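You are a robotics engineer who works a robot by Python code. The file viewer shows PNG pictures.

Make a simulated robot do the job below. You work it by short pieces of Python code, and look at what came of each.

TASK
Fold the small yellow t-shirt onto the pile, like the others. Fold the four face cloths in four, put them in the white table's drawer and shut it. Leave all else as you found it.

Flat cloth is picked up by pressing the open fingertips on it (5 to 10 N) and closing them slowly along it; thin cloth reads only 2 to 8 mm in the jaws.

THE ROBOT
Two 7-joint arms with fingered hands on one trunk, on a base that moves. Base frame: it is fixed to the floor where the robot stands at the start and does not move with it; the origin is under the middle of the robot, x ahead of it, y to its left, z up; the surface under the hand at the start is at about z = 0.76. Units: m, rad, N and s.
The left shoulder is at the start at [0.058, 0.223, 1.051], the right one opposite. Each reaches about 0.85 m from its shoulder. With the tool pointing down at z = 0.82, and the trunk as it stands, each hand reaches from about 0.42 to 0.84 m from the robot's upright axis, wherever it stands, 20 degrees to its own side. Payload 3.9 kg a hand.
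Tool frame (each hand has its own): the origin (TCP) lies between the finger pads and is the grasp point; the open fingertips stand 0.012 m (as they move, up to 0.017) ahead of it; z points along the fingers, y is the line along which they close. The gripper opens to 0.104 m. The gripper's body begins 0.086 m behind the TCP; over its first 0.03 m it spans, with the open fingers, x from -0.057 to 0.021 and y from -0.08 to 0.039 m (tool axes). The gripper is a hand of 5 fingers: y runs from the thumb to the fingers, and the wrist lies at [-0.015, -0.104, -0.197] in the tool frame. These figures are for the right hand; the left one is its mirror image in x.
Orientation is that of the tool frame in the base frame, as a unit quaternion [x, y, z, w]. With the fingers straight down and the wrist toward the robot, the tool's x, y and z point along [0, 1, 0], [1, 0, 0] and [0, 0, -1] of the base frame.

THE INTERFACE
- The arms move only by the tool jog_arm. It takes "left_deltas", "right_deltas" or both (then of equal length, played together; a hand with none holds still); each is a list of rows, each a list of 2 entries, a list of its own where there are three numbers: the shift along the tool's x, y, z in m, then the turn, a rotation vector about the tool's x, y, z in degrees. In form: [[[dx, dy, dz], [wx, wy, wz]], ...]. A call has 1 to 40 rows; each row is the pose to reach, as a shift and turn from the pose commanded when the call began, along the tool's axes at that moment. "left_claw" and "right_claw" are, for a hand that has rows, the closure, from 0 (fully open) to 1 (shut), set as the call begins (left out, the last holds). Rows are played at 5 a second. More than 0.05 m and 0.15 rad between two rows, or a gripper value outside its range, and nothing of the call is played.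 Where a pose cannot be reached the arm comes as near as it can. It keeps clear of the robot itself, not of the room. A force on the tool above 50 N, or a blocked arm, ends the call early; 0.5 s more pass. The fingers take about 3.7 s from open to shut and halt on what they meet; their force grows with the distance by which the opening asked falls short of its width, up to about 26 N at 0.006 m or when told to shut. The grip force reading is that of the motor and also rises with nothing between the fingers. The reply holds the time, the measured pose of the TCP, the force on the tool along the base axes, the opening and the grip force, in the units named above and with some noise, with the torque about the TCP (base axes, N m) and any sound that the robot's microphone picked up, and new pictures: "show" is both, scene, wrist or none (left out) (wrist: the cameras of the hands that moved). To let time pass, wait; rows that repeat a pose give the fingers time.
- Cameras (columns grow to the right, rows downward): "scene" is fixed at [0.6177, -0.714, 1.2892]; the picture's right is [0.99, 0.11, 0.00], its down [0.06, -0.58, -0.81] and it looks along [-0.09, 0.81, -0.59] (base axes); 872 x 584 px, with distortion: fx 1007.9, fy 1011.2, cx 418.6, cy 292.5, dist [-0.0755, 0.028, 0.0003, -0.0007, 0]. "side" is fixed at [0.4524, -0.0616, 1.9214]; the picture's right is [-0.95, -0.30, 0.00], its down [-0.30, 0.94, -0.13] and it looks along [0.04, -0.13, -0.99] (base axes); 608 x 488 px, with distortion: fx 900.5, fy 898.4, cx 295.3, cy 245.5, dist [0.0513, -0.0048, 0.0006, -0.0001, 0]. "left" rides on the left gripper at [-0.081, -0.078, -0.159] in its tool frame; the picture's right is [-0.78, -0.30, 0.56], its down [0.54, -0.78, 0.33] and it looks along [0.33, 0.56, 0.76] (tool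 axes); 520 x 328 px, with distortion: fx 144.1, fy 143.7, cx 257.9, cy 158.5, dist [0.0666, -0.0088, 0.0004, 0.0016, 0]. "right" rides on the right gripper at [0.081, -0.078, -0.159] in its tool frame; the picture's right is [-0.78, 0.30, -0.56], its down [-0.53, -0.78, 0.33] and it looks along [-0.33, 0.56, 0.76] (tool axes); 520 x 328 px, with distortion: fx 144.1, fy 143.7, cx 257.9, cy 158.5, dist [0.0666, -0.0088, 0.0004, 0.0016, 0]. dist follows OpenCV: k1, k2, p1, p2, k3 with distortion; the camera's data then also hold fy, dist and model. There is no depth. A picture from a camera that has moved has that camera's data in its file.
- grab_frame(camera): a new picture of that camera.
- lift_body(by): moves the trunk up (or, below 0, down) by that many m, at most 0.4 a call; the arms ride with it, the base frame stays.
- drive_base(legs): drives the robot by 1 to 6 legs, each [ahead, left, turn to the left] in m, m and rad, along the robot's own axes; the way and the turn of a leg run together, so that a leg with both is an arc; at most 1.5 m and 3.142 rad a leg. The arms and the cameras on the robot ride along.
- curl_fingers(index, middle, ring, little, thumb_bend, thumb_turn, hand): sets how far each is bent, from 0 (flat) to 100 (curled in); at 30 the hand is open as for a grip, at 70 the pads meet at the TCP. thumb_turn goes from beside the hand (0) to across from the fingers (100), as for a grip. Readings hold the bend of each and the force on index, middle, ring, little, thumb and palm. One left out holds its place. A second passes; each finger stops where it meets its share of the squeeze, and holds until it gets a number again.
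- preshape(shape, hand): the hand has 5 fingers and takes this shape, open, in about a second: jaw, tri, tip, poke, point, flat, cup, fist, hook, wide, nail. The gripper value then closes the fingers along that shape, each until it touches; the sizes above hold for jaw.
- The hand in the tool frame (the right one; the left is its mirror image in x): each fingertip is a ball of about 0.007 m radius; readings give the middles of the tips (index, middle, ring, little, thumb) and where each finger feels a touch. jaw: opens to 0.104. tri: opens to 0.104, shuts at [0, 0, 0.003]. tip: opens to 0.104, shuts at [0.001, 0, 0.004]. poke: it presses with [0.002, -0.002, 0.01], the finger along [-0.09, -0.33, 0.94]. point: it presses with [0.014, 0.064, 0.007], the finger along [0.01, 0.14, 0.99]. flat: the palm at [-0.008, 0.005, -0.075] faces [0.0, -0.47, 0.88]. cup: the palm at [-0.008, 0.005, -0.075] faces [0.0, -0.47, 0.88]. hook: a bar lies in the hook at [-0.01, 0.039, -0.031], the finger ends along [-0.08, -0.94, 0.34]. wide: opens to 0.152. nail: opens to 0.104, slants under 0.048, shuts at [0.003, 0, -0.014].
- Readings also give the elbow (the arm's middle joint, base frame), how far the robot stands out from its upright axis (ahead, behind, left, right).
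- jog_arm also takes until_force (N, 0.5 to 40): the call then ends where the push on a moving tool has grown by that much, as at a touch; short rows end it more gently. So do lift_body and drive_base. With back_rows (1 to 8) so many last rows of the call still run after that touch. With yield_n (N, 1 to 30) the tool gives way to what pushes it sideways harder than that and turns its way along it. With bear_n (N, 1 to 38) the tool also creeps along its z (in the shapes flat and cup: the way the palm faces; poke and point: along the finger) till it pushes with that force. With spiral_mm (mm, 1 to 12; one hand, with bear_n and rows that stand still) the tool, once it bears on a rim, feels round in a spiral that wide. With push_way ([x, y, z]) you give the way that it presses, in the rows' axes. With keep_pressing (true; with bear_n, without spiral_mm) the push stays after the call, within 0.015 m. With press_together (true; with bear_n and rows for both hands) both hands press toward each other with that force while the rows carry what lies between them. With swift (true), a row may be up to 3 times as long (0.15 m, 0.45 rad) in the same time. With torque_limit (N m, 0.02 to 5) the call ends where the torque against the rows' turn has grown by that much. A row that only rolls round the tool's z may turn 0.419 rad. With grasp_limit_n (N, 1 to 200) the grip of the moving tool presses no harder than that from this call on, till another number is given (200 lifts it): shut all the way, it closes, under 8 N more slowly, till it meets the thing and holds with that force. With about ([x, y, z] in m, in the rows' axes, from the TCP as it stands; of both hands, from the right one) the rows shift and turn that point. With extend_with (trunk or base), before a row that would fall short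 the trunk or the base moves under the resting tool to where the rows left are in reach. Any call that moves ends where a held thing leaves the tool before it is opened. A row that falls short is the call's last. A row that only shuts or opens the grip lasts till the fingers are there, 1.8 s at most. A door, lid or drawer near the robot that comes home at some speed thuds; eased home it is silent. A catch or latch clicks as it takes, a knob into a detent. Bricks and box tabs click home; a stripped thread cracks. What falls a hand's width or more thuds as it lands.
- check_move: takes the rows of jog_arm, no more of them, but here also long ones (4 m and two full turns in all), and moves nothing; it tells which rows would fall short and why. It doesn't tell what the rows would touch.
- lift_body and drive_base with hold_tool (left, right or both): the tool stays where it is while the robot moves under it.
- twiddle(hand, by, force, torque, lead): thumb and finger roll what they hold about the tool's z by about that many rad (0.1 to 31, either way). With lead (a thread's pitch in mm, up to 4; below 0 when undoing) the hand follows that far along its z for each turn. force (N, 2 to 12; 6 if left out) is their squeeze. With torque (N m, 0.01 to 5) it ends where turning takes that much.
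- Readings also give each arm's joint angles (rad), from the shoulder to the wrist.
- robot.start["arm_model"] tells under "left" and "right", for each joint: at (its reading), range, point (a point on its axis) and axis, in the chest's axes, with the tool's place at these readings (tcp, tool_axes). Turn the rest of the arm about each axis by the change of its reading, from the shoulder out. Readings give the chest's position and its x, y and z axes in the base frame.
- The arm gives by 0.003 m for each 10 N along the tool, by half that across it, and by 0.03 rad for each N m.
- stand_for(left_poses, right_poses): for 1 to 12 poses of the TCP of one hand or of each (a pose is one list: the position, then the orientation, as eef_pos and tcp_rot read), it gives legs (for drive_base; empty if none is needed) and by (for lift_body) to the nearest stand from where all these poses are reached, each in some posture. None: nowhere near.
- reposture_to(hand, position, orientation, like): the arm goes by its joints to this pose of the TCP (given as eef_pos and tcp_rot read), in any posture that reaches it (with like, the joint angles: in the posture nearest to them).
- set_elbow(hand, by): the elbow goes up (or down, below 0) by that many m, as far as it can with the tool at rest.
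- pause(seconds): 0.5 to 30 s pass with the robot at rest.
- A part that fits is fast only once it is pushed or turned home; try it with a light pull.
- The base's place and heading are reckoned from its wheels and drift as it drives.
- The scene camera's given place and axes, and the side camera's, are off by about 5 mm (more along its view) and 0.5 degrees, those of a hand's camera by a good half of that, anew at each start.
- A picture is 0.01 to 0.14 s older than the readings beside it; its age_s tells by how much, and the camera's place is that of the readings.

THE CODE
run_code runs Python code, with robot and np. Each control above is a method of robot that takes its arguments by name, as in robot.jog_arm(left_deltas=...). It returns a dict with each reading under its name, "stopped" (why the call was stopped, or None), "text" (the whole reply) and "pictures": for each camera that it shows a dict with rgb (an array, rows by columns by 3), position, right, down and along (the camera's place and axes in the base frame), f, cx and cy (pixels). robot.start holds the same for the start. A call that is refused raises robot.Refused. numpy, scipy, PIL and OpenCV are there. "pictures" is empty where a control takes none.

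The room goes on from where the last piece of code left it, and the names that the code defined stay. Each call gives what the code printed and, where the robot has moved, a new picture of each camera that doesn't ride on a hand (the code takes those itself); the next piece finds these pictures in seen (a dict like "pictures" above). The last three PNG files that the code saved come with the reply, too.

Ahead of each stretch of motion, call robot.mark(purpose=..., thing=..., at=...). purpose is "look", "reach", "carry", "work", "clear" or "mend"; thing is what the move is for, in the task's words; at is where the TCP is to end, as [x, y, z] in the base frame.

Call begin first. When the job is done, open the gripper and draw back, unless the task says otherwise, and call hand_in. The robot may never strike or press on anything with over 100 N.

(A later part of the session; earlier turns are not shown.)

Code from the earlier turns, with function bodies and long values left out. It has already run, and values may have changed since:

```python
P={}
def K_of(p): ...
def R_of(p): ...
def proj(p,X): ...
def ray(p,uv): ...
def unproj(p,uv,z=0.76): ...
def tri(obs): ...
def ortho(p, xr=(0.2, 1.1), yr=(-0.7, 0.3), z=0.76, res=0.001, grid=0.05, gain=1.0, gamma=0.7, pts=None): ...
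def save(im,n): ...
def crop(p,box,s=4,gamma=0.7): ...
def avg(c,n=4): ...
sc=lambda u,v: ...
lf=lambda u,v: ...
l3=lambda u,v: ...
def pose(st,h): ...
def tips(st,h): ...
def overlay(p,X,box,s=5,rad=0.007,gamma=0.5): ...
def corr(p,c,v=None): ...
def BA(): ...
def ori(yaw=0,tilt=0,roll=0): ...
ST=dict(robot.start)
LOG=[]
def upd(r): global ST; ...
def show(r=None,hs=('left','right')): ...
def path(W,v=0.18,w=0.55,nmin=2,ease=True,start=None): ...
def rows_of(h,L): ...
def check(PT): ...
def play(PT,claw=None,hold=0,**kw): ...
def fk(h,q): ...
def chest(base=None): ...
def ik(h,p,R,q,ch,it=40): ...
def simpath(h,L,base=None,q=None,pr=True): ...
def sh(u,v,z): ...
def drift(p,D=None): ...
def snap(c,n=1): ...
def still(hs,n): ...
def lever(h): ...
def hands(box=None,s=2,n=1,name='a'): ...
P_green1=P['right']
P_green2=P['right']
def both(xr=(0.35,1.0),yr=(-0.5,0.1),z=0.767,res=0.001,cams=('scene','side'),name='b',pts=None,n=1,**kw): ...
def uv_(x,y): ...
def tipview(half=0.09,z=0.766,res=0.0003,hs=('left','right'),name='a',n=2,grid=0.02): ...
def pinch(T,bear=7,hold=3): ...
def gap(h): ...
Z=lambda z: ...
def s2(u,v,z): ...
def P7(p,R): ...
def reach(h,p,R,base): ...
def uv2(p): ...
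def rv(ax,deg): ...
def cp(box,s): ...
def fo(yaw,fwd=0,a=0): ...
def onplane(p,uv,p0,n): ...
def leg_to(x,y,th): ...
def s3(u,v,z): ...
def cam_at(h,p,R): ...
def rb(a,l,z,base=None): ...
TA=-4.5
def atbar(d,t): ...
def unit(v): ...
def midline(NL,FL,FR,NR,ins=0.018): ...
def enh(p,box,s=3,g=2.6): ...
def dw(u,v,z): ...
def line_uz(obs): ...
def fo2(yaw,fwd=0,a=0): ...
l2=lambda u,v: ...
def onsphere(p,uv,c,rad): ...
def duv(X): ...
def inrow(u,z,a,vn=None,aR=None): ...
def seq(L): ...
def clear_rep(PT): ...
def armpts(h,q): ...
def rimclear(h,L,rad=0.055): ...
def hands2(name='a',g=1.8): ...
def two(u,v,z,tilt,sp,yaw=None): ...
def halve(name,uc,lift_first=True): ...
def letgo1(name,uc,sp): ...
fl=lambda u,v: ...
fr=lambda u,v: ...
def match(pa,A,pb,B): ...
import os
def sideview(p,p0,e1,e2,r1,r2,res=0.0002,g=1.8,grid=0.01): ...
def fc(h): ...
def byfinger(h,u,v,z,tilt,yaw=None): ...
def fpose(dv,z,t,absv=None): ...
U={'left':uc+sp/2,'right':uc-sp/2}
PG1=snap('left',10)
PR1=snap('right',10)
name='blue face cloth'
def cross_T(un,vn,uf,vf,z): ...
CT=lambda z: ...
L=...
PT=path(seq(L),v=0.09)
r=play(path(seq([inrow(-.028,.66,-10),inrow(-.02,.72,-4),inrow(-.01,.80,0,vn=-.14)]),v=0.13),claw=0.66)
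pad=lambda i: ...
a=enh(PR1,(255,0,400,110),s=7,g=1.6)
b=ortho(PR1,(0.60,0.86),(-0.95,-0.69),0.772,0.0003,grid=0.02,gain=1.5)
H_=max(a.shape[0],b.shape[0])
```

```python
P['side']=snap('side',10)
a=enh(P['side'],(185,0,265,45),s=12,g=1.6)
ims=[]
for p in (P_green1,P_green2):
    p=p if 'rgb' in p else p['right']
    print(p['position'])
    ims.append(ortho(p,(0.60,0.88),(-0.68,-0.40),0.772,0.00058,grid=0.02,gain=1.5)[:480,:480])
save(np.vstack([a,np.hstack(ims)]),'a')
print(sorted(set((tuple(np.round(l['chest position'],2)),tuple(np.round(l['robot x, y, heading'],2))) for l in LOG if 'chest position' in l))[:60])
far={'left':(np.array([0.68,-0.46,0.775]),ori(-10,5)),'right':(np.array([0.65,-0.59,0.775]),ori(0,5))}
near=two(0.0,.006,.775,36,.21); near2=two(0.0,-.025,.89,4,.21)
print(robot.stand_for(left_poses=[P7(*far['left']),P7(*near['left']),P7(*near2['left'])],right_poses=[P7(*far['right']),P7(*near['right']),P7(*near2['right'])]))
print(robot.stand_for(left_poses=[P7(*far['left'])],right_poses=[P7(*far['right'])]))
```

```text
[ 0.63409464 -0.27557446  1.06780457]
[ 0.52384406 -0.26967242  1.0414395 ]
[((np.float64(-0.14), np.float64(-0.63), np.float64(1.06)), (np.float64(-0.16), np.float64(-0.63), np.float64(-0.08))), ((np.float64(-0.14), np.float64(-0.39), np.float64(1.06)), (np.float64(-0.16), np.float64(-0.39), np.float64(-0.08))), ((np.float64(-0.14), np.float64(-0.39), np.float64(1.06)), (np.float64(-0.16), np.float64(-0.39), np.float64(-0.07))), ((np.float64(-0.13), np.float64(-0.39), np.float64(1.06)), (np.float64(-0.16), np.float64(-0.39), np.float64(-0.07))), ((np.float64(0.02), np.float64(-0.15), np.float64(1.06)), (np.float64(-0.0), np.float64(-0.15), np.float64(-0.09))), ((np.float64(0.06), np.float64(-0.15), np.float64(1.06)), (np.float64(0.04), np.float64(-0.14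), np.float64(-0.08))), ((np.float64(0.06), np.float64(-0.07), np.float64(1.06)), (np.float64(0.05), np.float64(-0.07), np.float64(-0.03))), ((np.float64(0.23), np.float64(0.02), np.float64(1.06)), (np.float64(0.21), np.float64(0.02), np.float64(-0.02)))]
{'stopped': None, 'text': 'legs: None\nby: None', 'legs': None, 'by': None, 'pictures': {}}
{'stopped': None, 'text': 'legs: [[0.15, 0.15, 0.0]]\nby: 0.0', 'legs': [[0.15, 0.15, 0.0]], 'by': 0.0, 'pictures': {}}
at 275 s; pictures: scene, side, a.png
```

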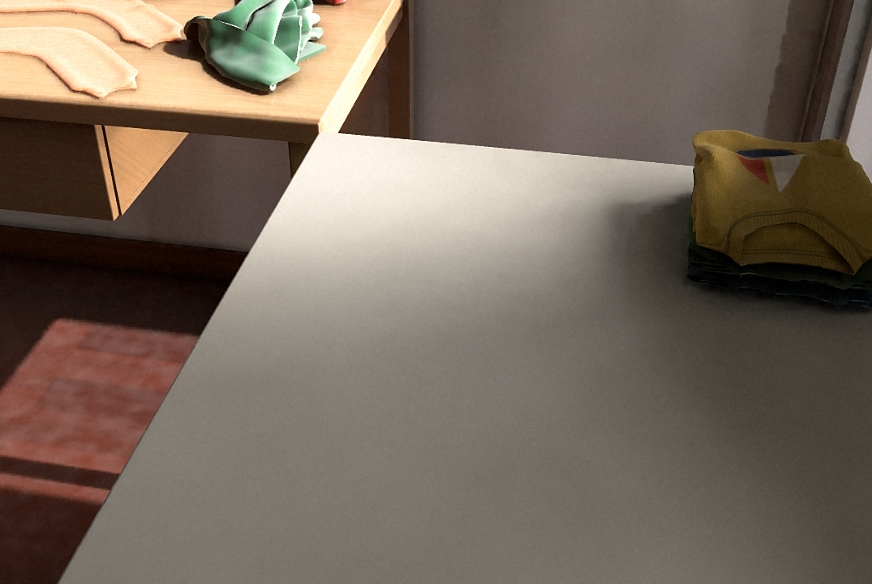

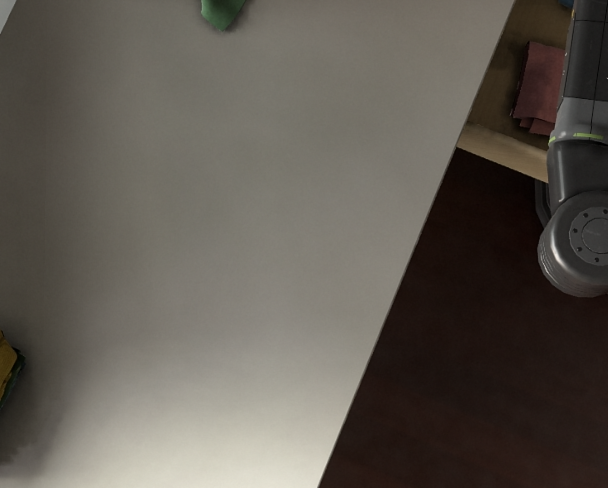

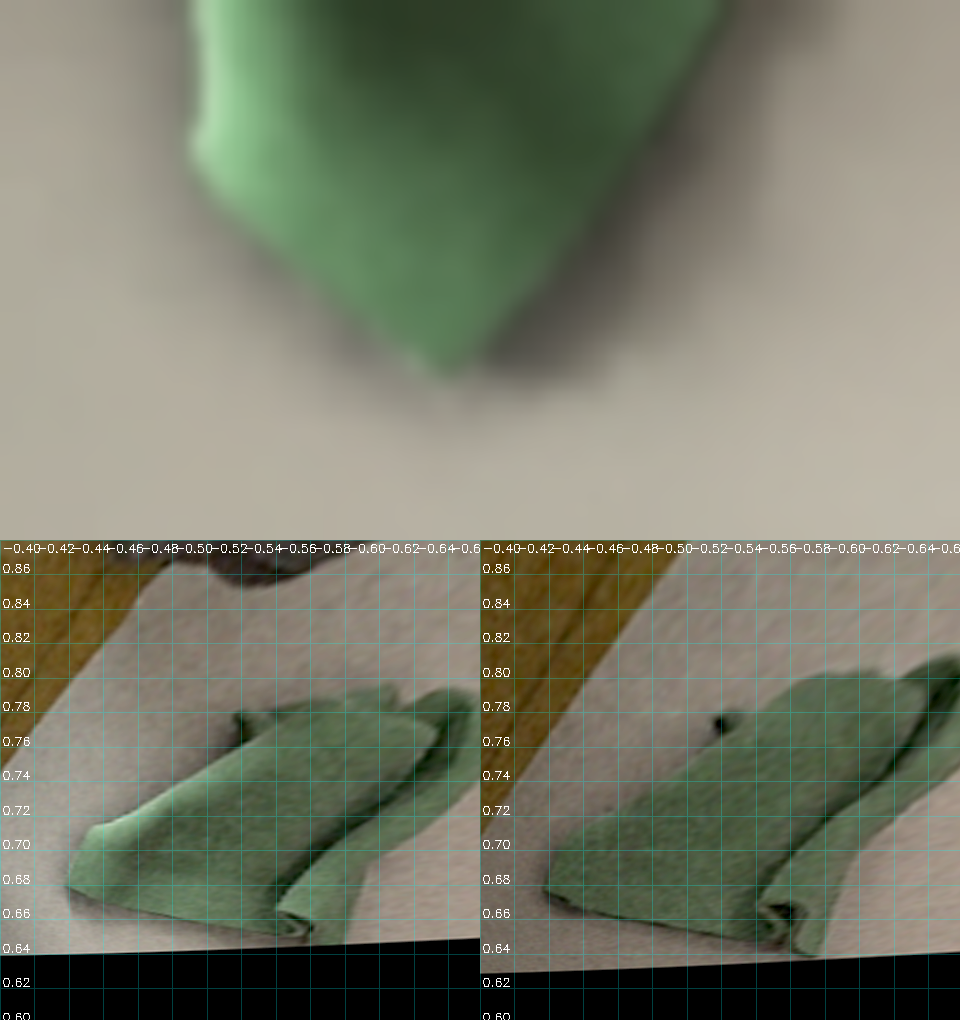

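```python
def fpos(h,xy,z,yaw,tilt):
    R=ori(yaw,tilt); return (np.r_[xy,z]-R.apply(fc(h)),R)
for bx in(-0.163,-0.14,-0.12,-0.10,-0.08):
    base=[bx,-0.54,-0.08]
    out=[]
    for h,(p,R) in [('left',fpos('left',[0.692,-0.458],.772,-20,6)),('right',fpos('right',[0.66,-0.59],.772,10,6))]+[(h,T[h]) for T in(two(0.10,.006,.765,36,.21),two(0.10,-.02,.90,0,.21)) for h in U]:
        e,q=reach(h,p,R,base); out.append((round(e,3),round(q[3],2),round(q[5],2)))
    print(bx,[tuple(map(float,o)) for o in out])
print({k:v for k,v in ST.items() if 'stand' in k or 'out' in k})
```

```text
-0.163 [(0.024, 0.37, -0.72), (0.03, 0.35, -0.72), (0.0, 2.33, -1.2), (0.0, 2.26, -1.32), (0.0, 2.32, -1.74), (0.0, 2.24, -1.77)]
-0.14 [(0.0, 0.38, -0.79), (0.001, 0.13, -0.72), (0.0, 2.39, -1.24), (0.0, 2.32, -1.36), (0.0, 2.39, -1.76), (0.0, 2.32, -1.77)]
-0.12 [(0.0, 0.69, -0.88), (0.0, 0.61, -0.89), (0.0, 2.43, -1.27), (0.0, 2.36, -1.38), (0.0, 2.46, -1.77), (0.0, 2.39, -1.76)]
-0.1 [(0.0, 0.88, -0.93), (0.0, 0.82, -0.97), (0.0, 2.47, -1.3), (0.0, 2.41, -1.41), (0.012, 2.49, -1.79), (0.0, 2.45, -1.75)]
-0.08 [(0.0, 1.03, -0.97), (0.0, 0.98, -1.04), (0.009, 2.49, -1.48), (0.0, 2.45, -1.43), (0.038, 2.49, -1.79), (0.007, 2.49, -1.77)]
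{'stands out': [0.46, 0.42, 0.47, 0.46], "left joints allow a turn about the tool's z of": [2.967, -1.571], "right joints allow a turn about the tool's z of": [2.269, -1.396], 'left hand out of reach, approached as far as the arm can': 'row 2 (row 2: joint 4 at its end (1 is at the shoulder); short by 0.009 m and 0.017 rad)', 'right hand out of reach, approached as far as the arm can': 'row 2 (row 2: joint 4 at its end (1 is at the shoulder); short by 0.007 m and 0.017 rad)'}
at 275 s; pictures: none, as the robot has not moved
```

```python
name='green face cloth'
def fm(h): return np.array(ST[h+'_fingertips'])[1]
def mpos(h,xy,z,yaw,tilt,out=0):
    R=ori(yaw,tilt,-out if h=='left' else out); return (np.r_[xy,z]-R.apply(fm(h)),R)
print(mpos('left',[0,0],0,0,0,9)[1].apply([0,0,-1]),mpos('right',[0,0],0,0,0,9)[1].apply([0,0,-1]))
robot.mark(purpose='reach',thing=name,at=[0.60,-0.46,0.85])
r=upd(robot.drive_base(legs=[leg_to(-0.126,-0.54,-0.08)])); show(r)
m={'left':(np.array([0.40,-0.50,0.87]),ori(-55,5,-4)),'right':(np.array([0.34,-0.62,0.87]),ori(45,5,4))}
e={'left':mpos('left',[0.64,-0.445],.845,-22,6,9),'right':mpos('right',[0.625,-0.615],.845,12,6,9)}
PT=path(seq([m,e]),v=0.2); print(check(PT))
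```

```text
[0.         0.15643447 0.98768834] [ 0.         -0.15643447  0.98768834]
t 276.6 stopped None base [-0.1201, -0.5416, -0.08] chest [-0.1006, -0.5424, 1.0568]
  left [ 0.2803 -0.5623  0.7994] ypr [-92.3  -0.2  -0.1] F [0.5, 0.3, -0.3] w 0.0338 gf 0.2 ff [0.0, 0.0, 0.0, 0.0, 0.0, 0.0] elb [0.239, -0.163, 1.019]
  right [ 0.193  -0.5554  0.8003] ypr [83.5  0.1  0.1] F [0.1, -0.1, 0.3] w 0.0348 gf 0.0 ff [0.1, 0.1, 0.0, 0.0, 0.0, 0.0] elb [0.161, -0.957, 0.935]
every row is in reach
at 277 s; pictures: scene, side
```

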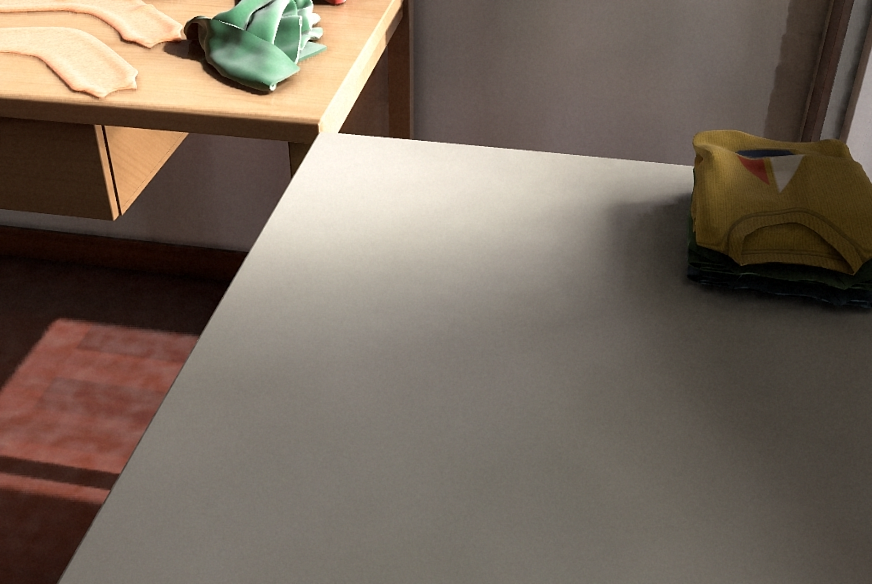

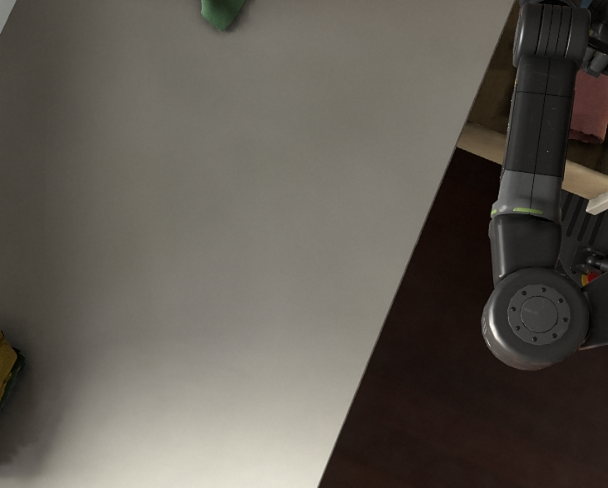

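```python
r=play(PT); show(r)
hands2(g=1.5)
both(xr=(0.60,0.80),yr=(-0.66,-0.41),z=0.768,res=0.0004,cams=('left','right'),name='b',n=6,gain=1.5,grid=0.02)
```

```text
t 280.8 stopped None base [-0.1201, -0.5416, -0.08] chest [-0.0994, -0.5428, 1.0575]
  left [ 0.6121 -0.4463  0.8499] ypr [-22.1   6.   -8.9] F [0.6, 0.4, -0.1] w 0.0338 gf 0.1 ff [0.1, 0.0, 0.1, 0.0, 0.0, 0.0] elb [0.255, -0.195, 1.034]
  right [ 0.5985 -0.6107  0.8475] ypr [12.   6.1  8.9] F [0.2, -0.4, 0.4] w 0.0348 gf 0.0 ff [0.0, 0.1, 0.0, 0.1, 0.0, 0.0] elb [0.231, -0.844, 0.986]
at 281 s; pictures: scene, side, a.png, b.png
```

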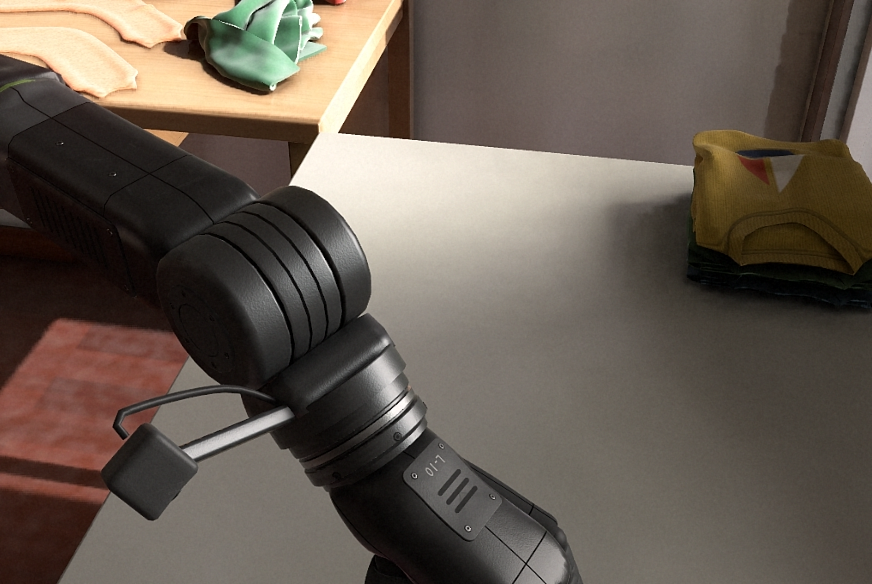

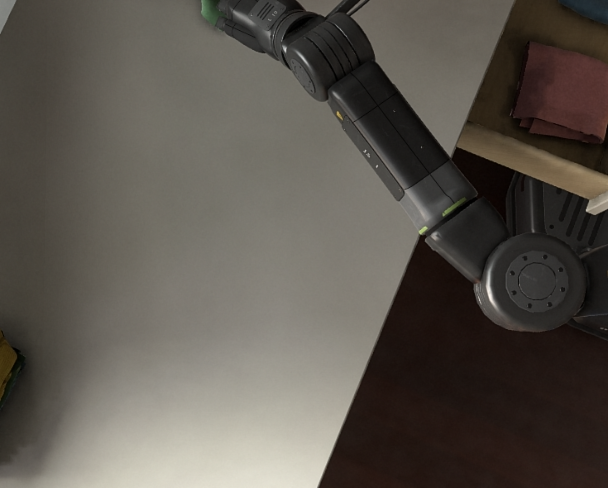

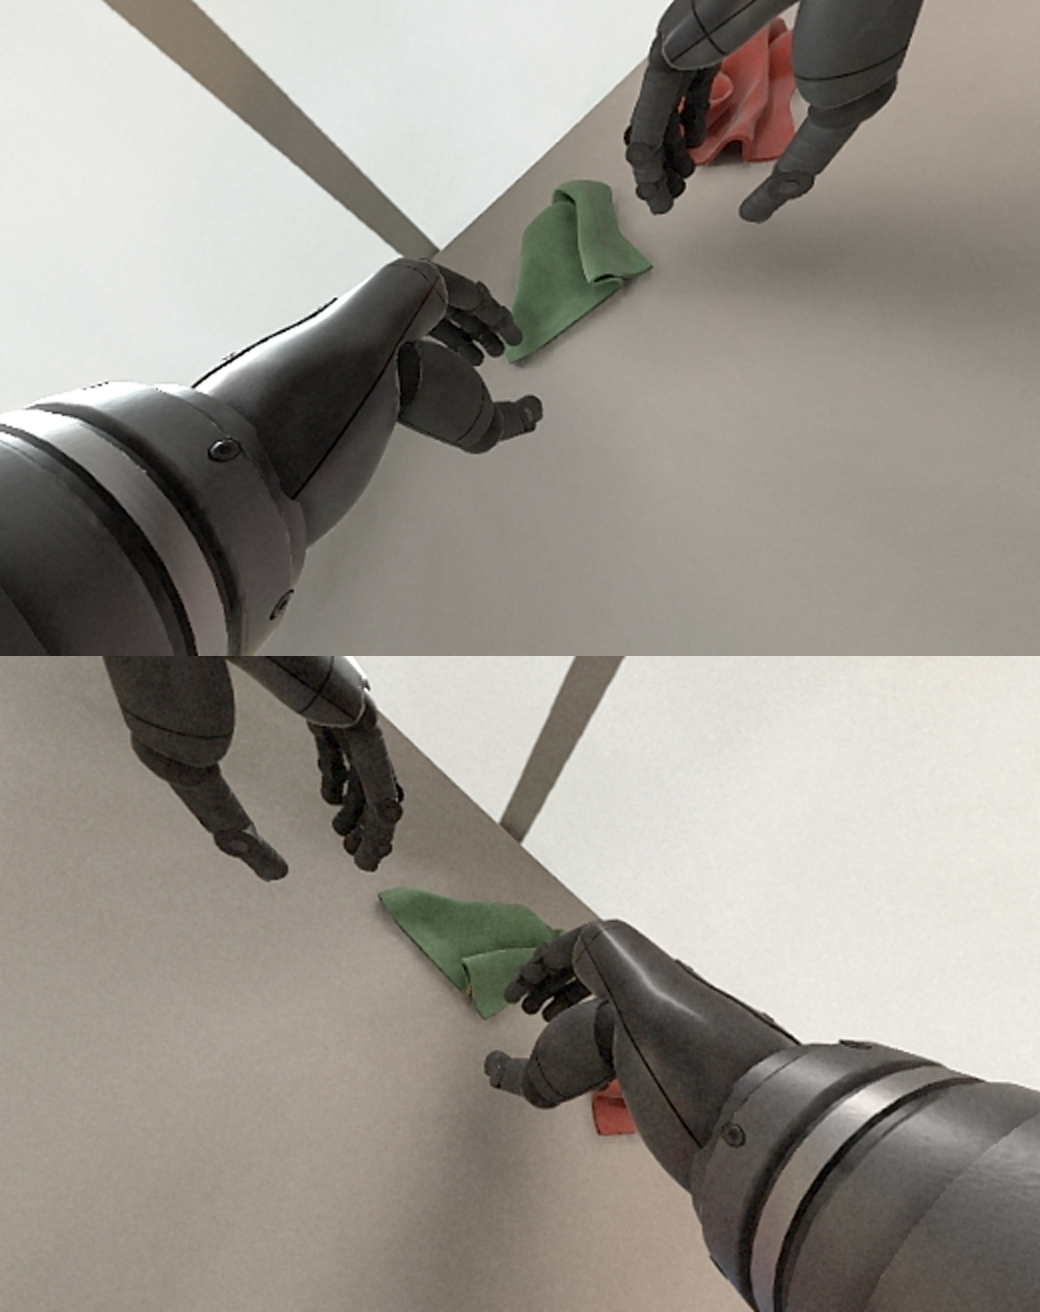

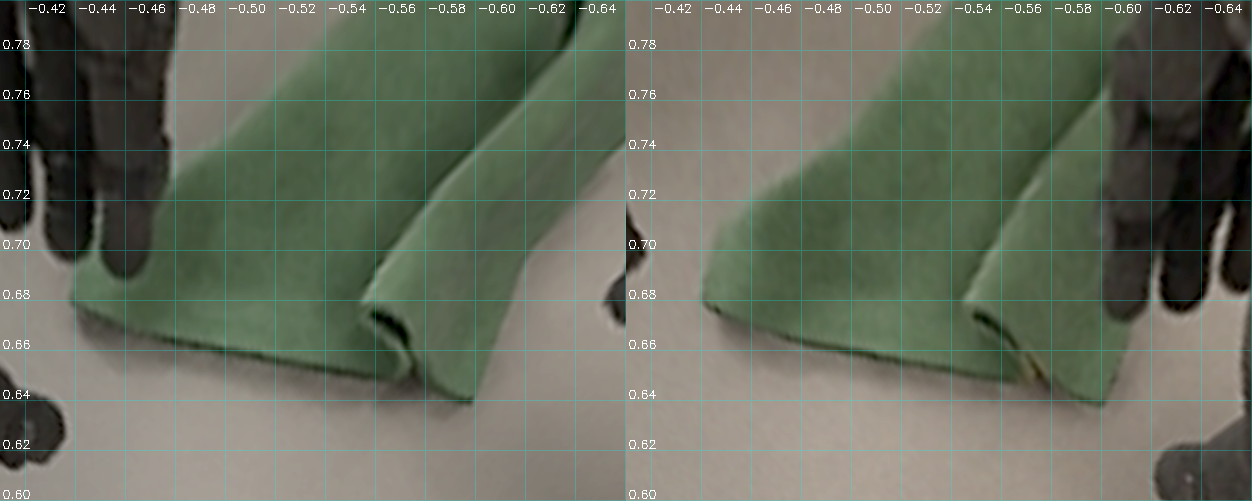

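```python
FI={'left':1,'right':0}
def kpos(h,xy,z,yaw,tilt,out=0):
    R=ori(yaw,tilt,-out if h=='left' else out); return (np.r_[xy,z]-R.apply(np.array(ST[h+'_fingertips'])[FI[h]]),R)
def camp(h,T): return T[0]+T[1].apply([0.081 if h=='right' else -0.081,-0.078,-0.159])
C=lambda z:{'left':kpos('left',[0.693,-0.465],z,-24,0,9),'right':kpos('right',[0.667,-0.599],z,24,0,-4)}
T=C(.771); print([camp(h,T[h]).round(3) for h in U]); 
for h in U: print(h,np.round(T[h][0]+T[h][1].apply(np.array(ST[h+'_fingertips'])),3).tolist()); simpath(h,[T[h]])
PT=path(seq([C(.803),C(.781)]),v=0.1); print(check(PT))
```

```text
[array([ 0.573, -0.483,  0.947]), array([ 0.539, -0.561,  0.928])]
left [[0.686, -0.481, 0.775], [0.693, -0.465, 0.771], [0.7, -0.451, 0.774], [0.709, -0.435, 0.783], [0.642, -0.455, 0.774]]
left [ 0.666 -0.465  0.778] err 0.014 q [ 1.6   0.01 -1.35  0.05  1.74 -0.89 -0.42] elb [ 0.28 -0.32  1.  ]
right [[0.667, -0.599, 0.771], [0.674, -0.614, 0.773], [0.681, -0.627, 0.777], [0.689, -0.64, 0.79], [0.625, -0.624, 0.773]]
right [ 0.647 -0.613  0.775] err 0.019 q [ 1.55 -0.09 -1.33  0.35  1.25 -0.84 -0.08] elb [ 0.24 -0.7   1.01]
left hand would fall short: row 5, 6, 7 (row 5: the arm is stretched; short by 0.01 m and 0.017 rad; the last pose is in reach with the trunk moved by -0.15 m; with extend_with the robot looks for a place from which the rows are in reach)
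right hand would fall short: row 4, 5, 6, 7 (row 4: the arm is stretched; short by 0.005 m and 0.017 rad; the last pose is in reach with the trunk moved by -0.15 m; with extend_with the robot looks for a place from which the rows are in reach)
at 281 s; pictures: scene, side
```

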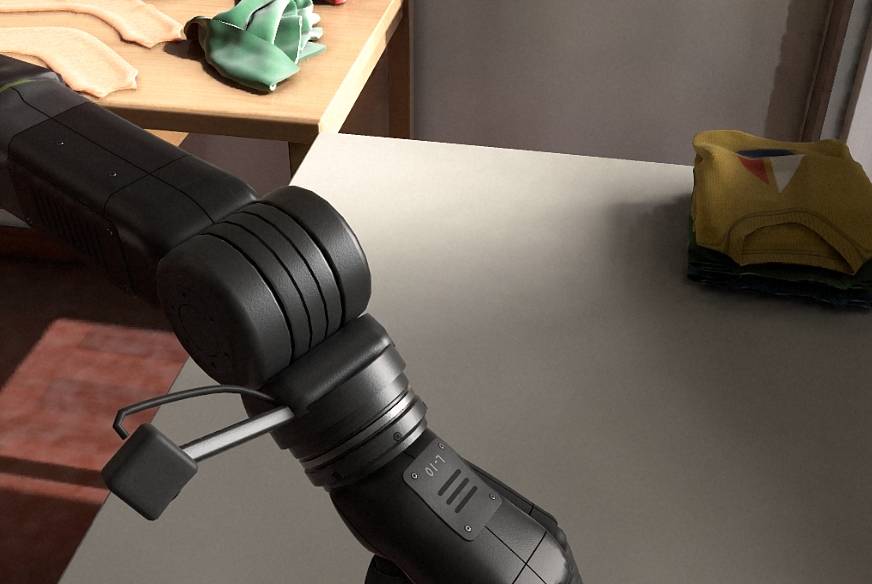

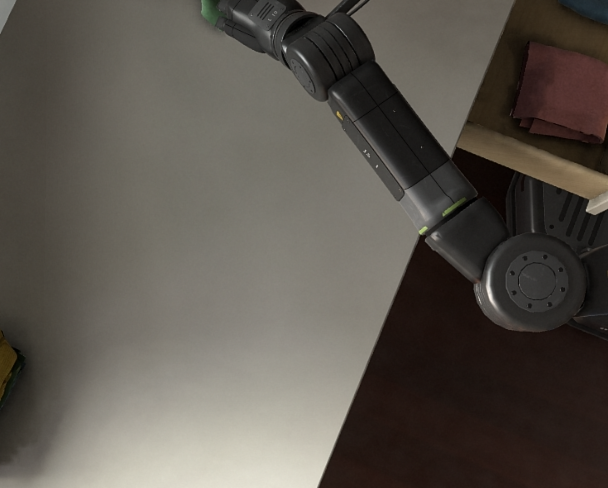

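```python
robot.mark(purpose='reach',thing=name,at=list(C(.771)['left'][0]))
r=upd(robot.drive_base(legs=[[0.028,0,0]])); show(r)
C=lambda z:{'left':kpos('left',[0.693,-0.465],z,-21,1,9),'right':kpos('right',[0.667,-0.599],z,22,1,-4)}
T=C(.771); print([camp(h,T[h]).round(3) for h in U])
for h in U: simpath(h,[T[h]])
PT=path(seq([C(.808),C(.798)]),v=0.1); txt=check(path(seq([C(.808),C(.771)]),v=0.1)); print(txt)
if 'every' in txt:
    r=play(PT); show(r)
    tipview(half=0.07,z=0.770,res=0.00025,n=4)
```

```text
t 282.4 stopped None base [-0.0927, -0.5463, -0.079] chest [-0.0718, -0.5451, 1.0575]
  left [ 0.6396 -0.4485  0.8505] ypr [-22.1   6.   -8.9] F [0.3, 0.3, -0.2] w 0.0338 gf 0.0 ff [0.0, 0.0, 0.0, 0.0, 0.0, 0.0] elb [0.283, -0.197, 1.034]
  right [ 0.6261 -0.6125  0.8478] ypr [12.   6.3  8.9] F [-0.1, -0.3, 0.4] w 0.0348 gf 0.0 ff [0.0, 0.0, 0.0, 0.1, 0.1, 0.0] elb [0.259, -0.846, 0.986]
[array([ 0.571, -0.488,  0.946]), array([ 0.538, -0.558,  0.926])]
left [ 0.666 -0.466  0.777] err 0.000 q [ 1.57  0.31 -1.47  0.69  1.52 -0.8   0.1 ] elb [ 0.3  -0.27  1.  ]
right [ 0.647 -0.613  0.775] err 0.000 q [ 1.51 -0.   -1.24  0.58  1.04 -0.9   0.11] elb [ 0.27 -0.78  0.98]
every row is in reach
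t 284.7 stopped None base [-0.0927, -0.5463, -0.079] chest [-0.0712, -0.5451, 1.0575]
  left [ 0.6671 -0.4661  0.8033] ypr [-21.    1.1  -9. ] F [0.4, 0.1, 0.0] w 0.0338 gf 0.0 ff [0.1, 0.0, 0.0, 0.0, 0.0, 0.0] elb [0.302, -0.264, 1.014]
  right [ 0.6467 -0.6131  0.8015] ypr [22.1  1.  -3.7] F [0.0, 0.0, 0.4] w 0.0348 gf 0.0 ff [0.1, 0.0, 0.0, 0.0, 0.1, 0.0] elb [0.269, -0.784, 0.994]
at 285 s; pictures: scene, side, a.png
```

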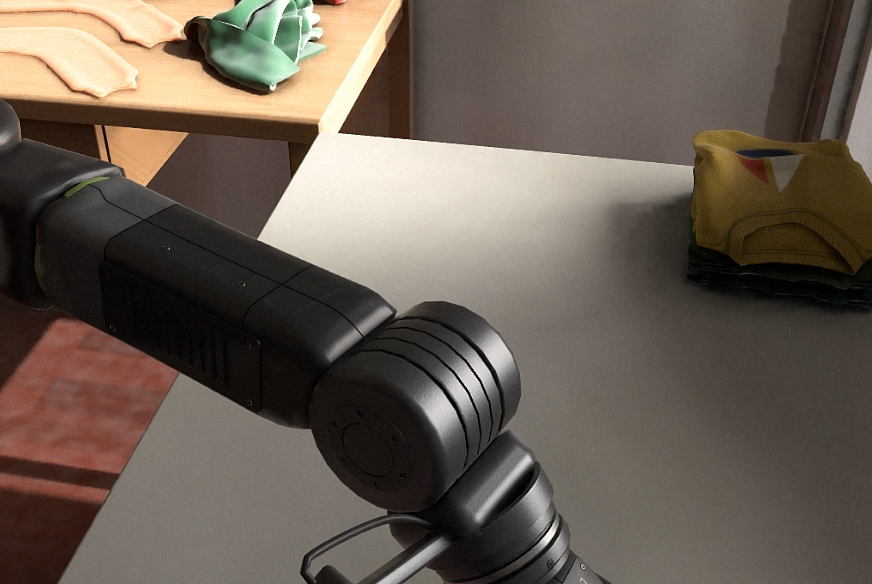

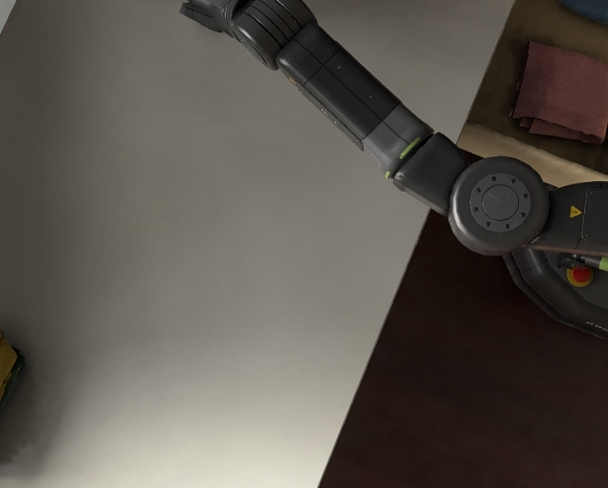

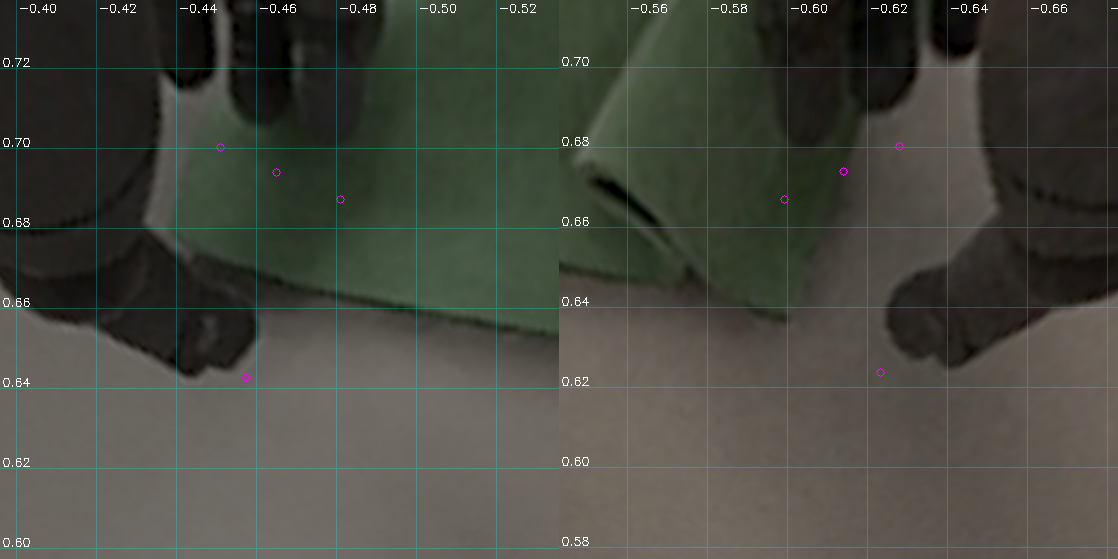

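```python
C=lambda z:{'left':kpos('left',[0.689,-0.462],z,-21,1,9),'right':kpos('right',[0.667,-0.599],z,22,1,-4)}
r=play(path(seq([C(.771)]),v=0.05),hold=2,bear_n=3); show(r)
print([np.round(tips(ST,h)[:,2],4) for h in U])
zz={h:tips(ST,h)[FI[h],2] for h in U}
def K2(uL,vL,uR,vR,toe,tilt,oL,oR):
    return {'left':kpos('left',dw(uL,vL,0)[:2],zz['left'],TA-toe,tilt,oL),'right':kpos('right',dw(uR,vR,0)[:2],zz['right'],TA+toe,tilt,oR)}
print([duv(tips(ST,h)[FI[h]]) for h in U])
if max(zz.values())<0.773:
    L=[K2(.205,.32,.035,.315,18,1,9,-4),K2(.19,.24,-.022,.24,12,1,8,-4),K2(.18,.17,-.035,.17,10,1,7,-3)]
    robot.mark(purpose='work',thing=name+' (spread it)',at=list(L[-1]['left'][0]))
    r=play(path(seq(L),v=0.09),bear_n=3); show(r)
hands2(g=1.5)
both(xr=(0.40,0.72),yr=(-0.74,-0.40),z=0.766,res=0.0006,cams=('left','right'),name='b',n=3,gain=1.5,grid=0.02,pts=[tips(ST,h)[FI[h]] for h in U])
```

```text
t 286.6 stopped None base [-0.0927, -0.5463, -0.079] chest [-0.0725, -0.5452, 1.0576]
  left [ 0.6621 -0.464   0.7743] ypr [-21.    1.5  -8.8] F [0.7, 0.1, 4.7] w 0.0352 gf 0.0 ff [0.1, 0.0, 0.1, 0.0, 0.1, 0.0] elb [0.299, -0.26, 0.997]
  right [ 0.6471 -0.6136  0.7741] ypr [22.2  1.1 -4.3] F [0.2, -0.9, 4.3] w 0.036 gf 0.0 ff [0.1, 0.0, 0.0, 0.0, 0.0, 0.1] elb [0.2669, -0.777, 0.982]
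[array([0.7722, 0.7683, 0.7693, 0.7808, 0.7701]), array([0.7702, 0.7714, 0.776 , 0.7896, 0.7712])]
[array([[0.212, 0.378, 0.768]]), array([[0.074, 0.367, 0.77 ]])]
t 290.1 stopped None base [-0.0927, -0.5463, -0.079] chest [-0.0734, -0.5455, 1.0576]
  left [ 0.4518 -0.4829  0.7753] ypr [-14.3   0.6  -7.3] F [1.3, -0.3, 3.2] w 0.0348 gf 0.0 ff [0.0, 0.0, 0.1, 0.0, 0.0, 0.0] elb [0.244, -0.138, 0.992]
  right [ 0.4378 -0.6994  0.7742] ypr [ 5.2  1.1 -2.7] F [1.2, 0.6, 3.6] w 0.0356 gf 0.1 ff [0.0, 0.1, 0.0, 0.0, 0.0, 0.1] elb [0.175, -0.972, 0.928]
at 290 s; pictures: scene, side, a.png, b.png
```

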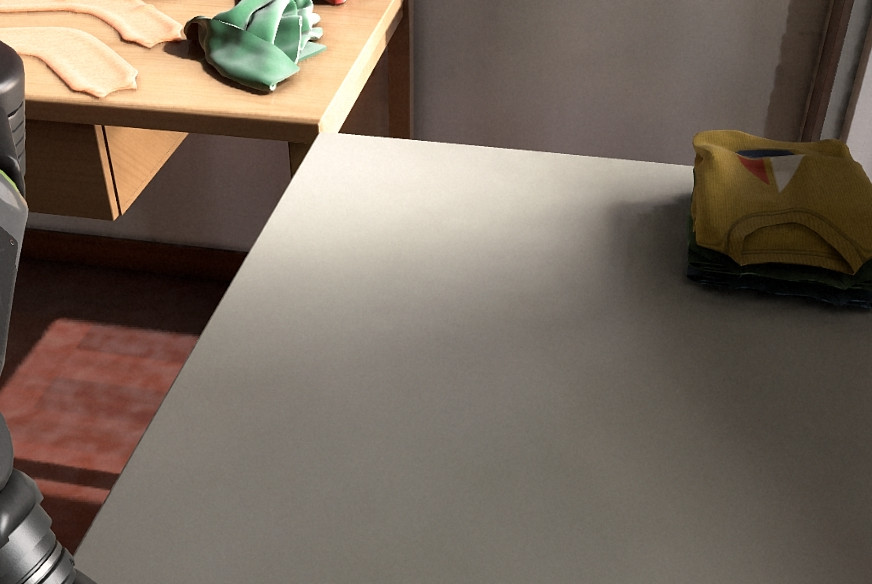

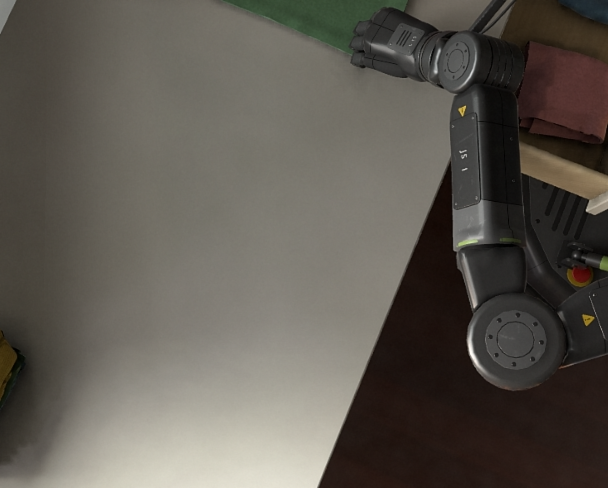

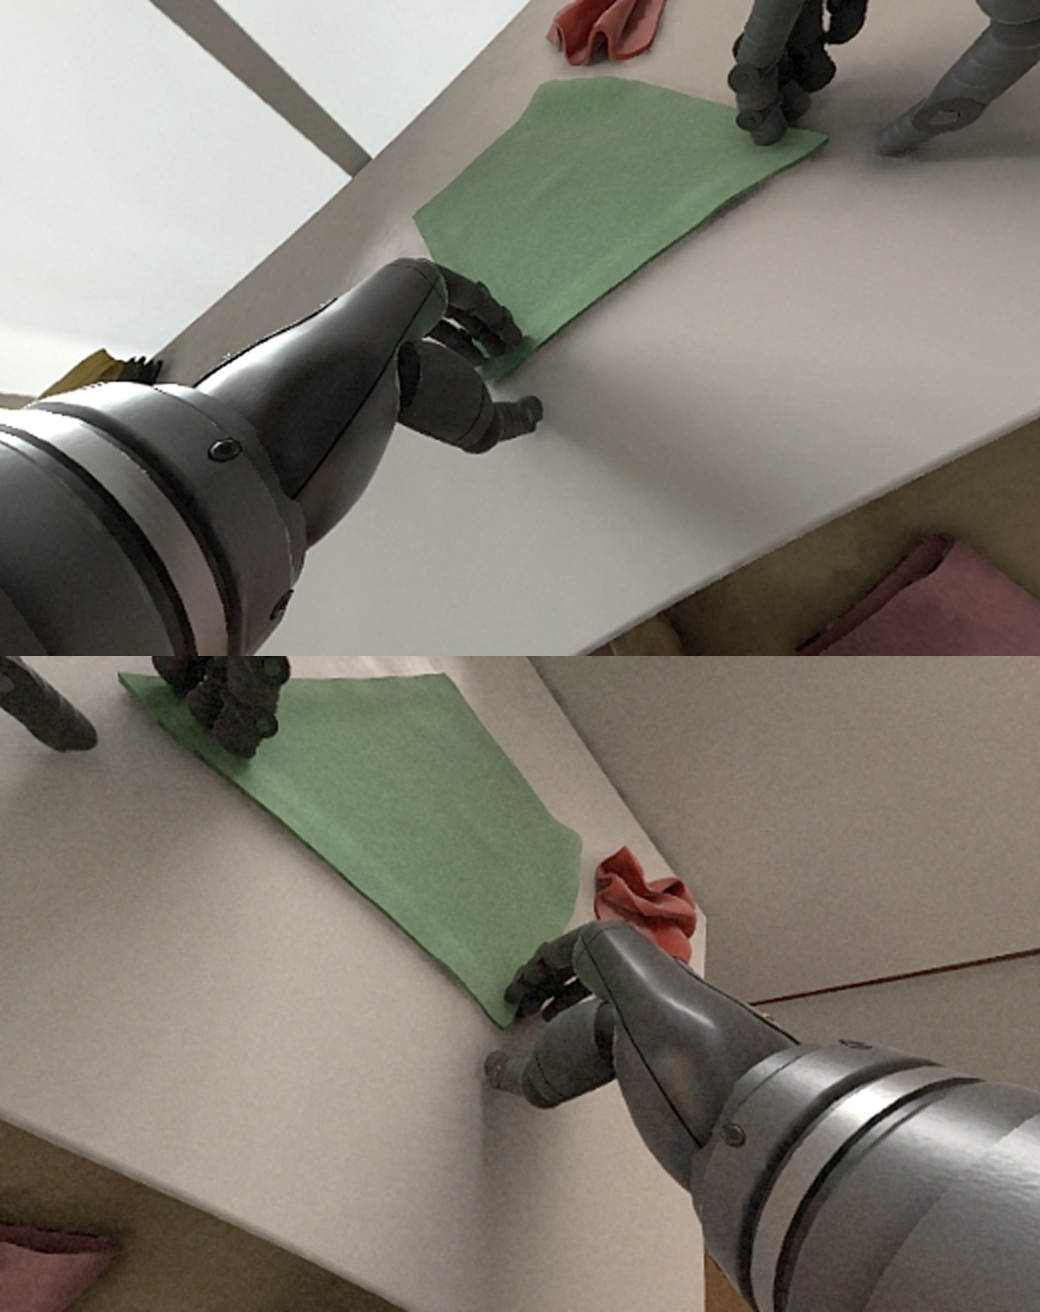

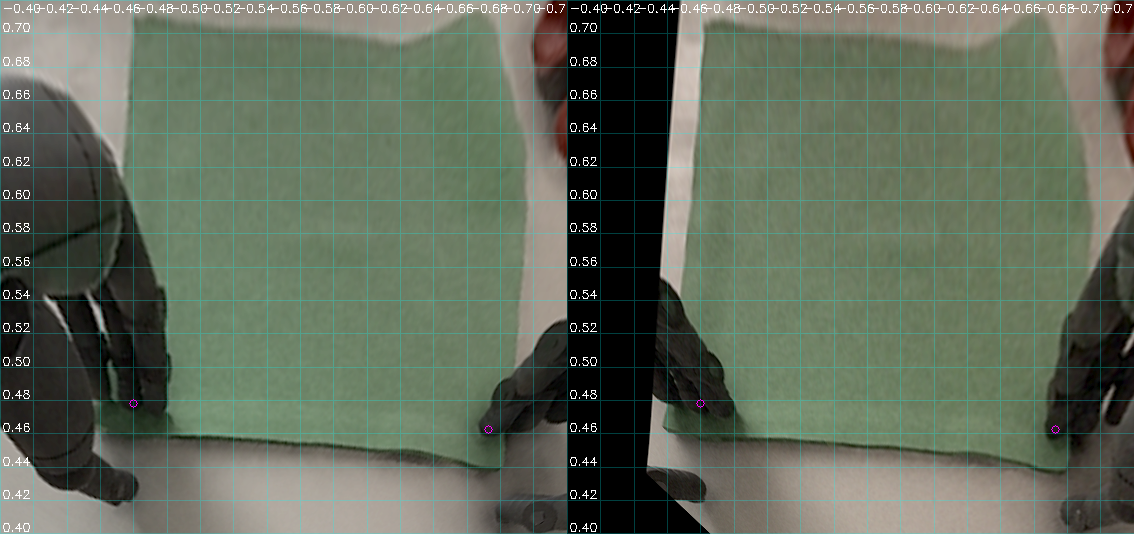

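```python
zz={h:tips(ST,h)[FI[h],2] for h in U}
L=[K2(.176,.148,-.039,.152,8,1,5,-2)]
robot.mark(purpose='work',thing=name+' (draw it to the edge)',at=list(dw(.17,.055,.775)))
r=play(path(seq(L),v=0.06,ease=False),bear_n=5,keep_pressing=True); show(r)
r=upd(robot.drive_base(legs=[[-0.068,0,0]])); show(r); print([duv(tips(ST,h)[FI[h]]) for h in U])
hands2(g=1.5)
both(xr=(0.29,0.65),yr=(-0.74,-0.40),z=0.766,res=0.0006,cams=('left','right'),name='b',n=3,gain=1.5,grid=0.02,pts=[tips(ST,h)[FI[h]] for h in U])
```

```text
t 291.0 stopped None base [-0.0927, -0.5463, -0.079] chest [-0.0736, -0.5456, 1.0576]
  left [ 0.4303 -0.4852  0.7739] ypr [-12.6   0.9  -4.7] F [1.2, -0.6, 2.7] w 0.0356 gf 0.0 ff [0.0, 0.0, 0.1, 0.0, 0.0, 0.0] elb [0.245, -0.141, 0.989]
  right [ 0.4196 -0.701   0.7739] ypr [ 3.6  1.  -2.1] F [1.0, 1.5, 4.5] w 0.036 gf 0.1 ff [0.0, 0.1, 0.0, 0.0, 0.0, 0.0] elb [0.167, -0.978, 0.925]
t 292.7 stopped None base [-0.1589, -0.5443, -0.08] chest [-0.1414, -0.5401, 1.0576]
  left [ 0.3633 -0.4799  0.7741] ypr [-12.6   0.9  -4.5] F [-0.3, 0.2, 3.0] w 0.0356 gf 0.0 ff [0.0, 0.0, 0.0, 0.1, 0.1, 0.0] elb [0.179, -0.136, 0.989]
  right [ 0.3522 -0.6958  0.7738] ypr [ 3.6  0.9 -2.1] F [-1.3, 0.0, 5.1] w 0.0356 gf 0.0 ff [0.0, 0.0, 0.1, 0.0, 0.1, 0.1] elb [0.1, -0.973, 0.925]
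[array([[0.176, 0.08 , 0.769]]), array([[-0.038,  0.083,  0.769]])]
at 293 s; pictures: scene, side, a.png, b.png
```

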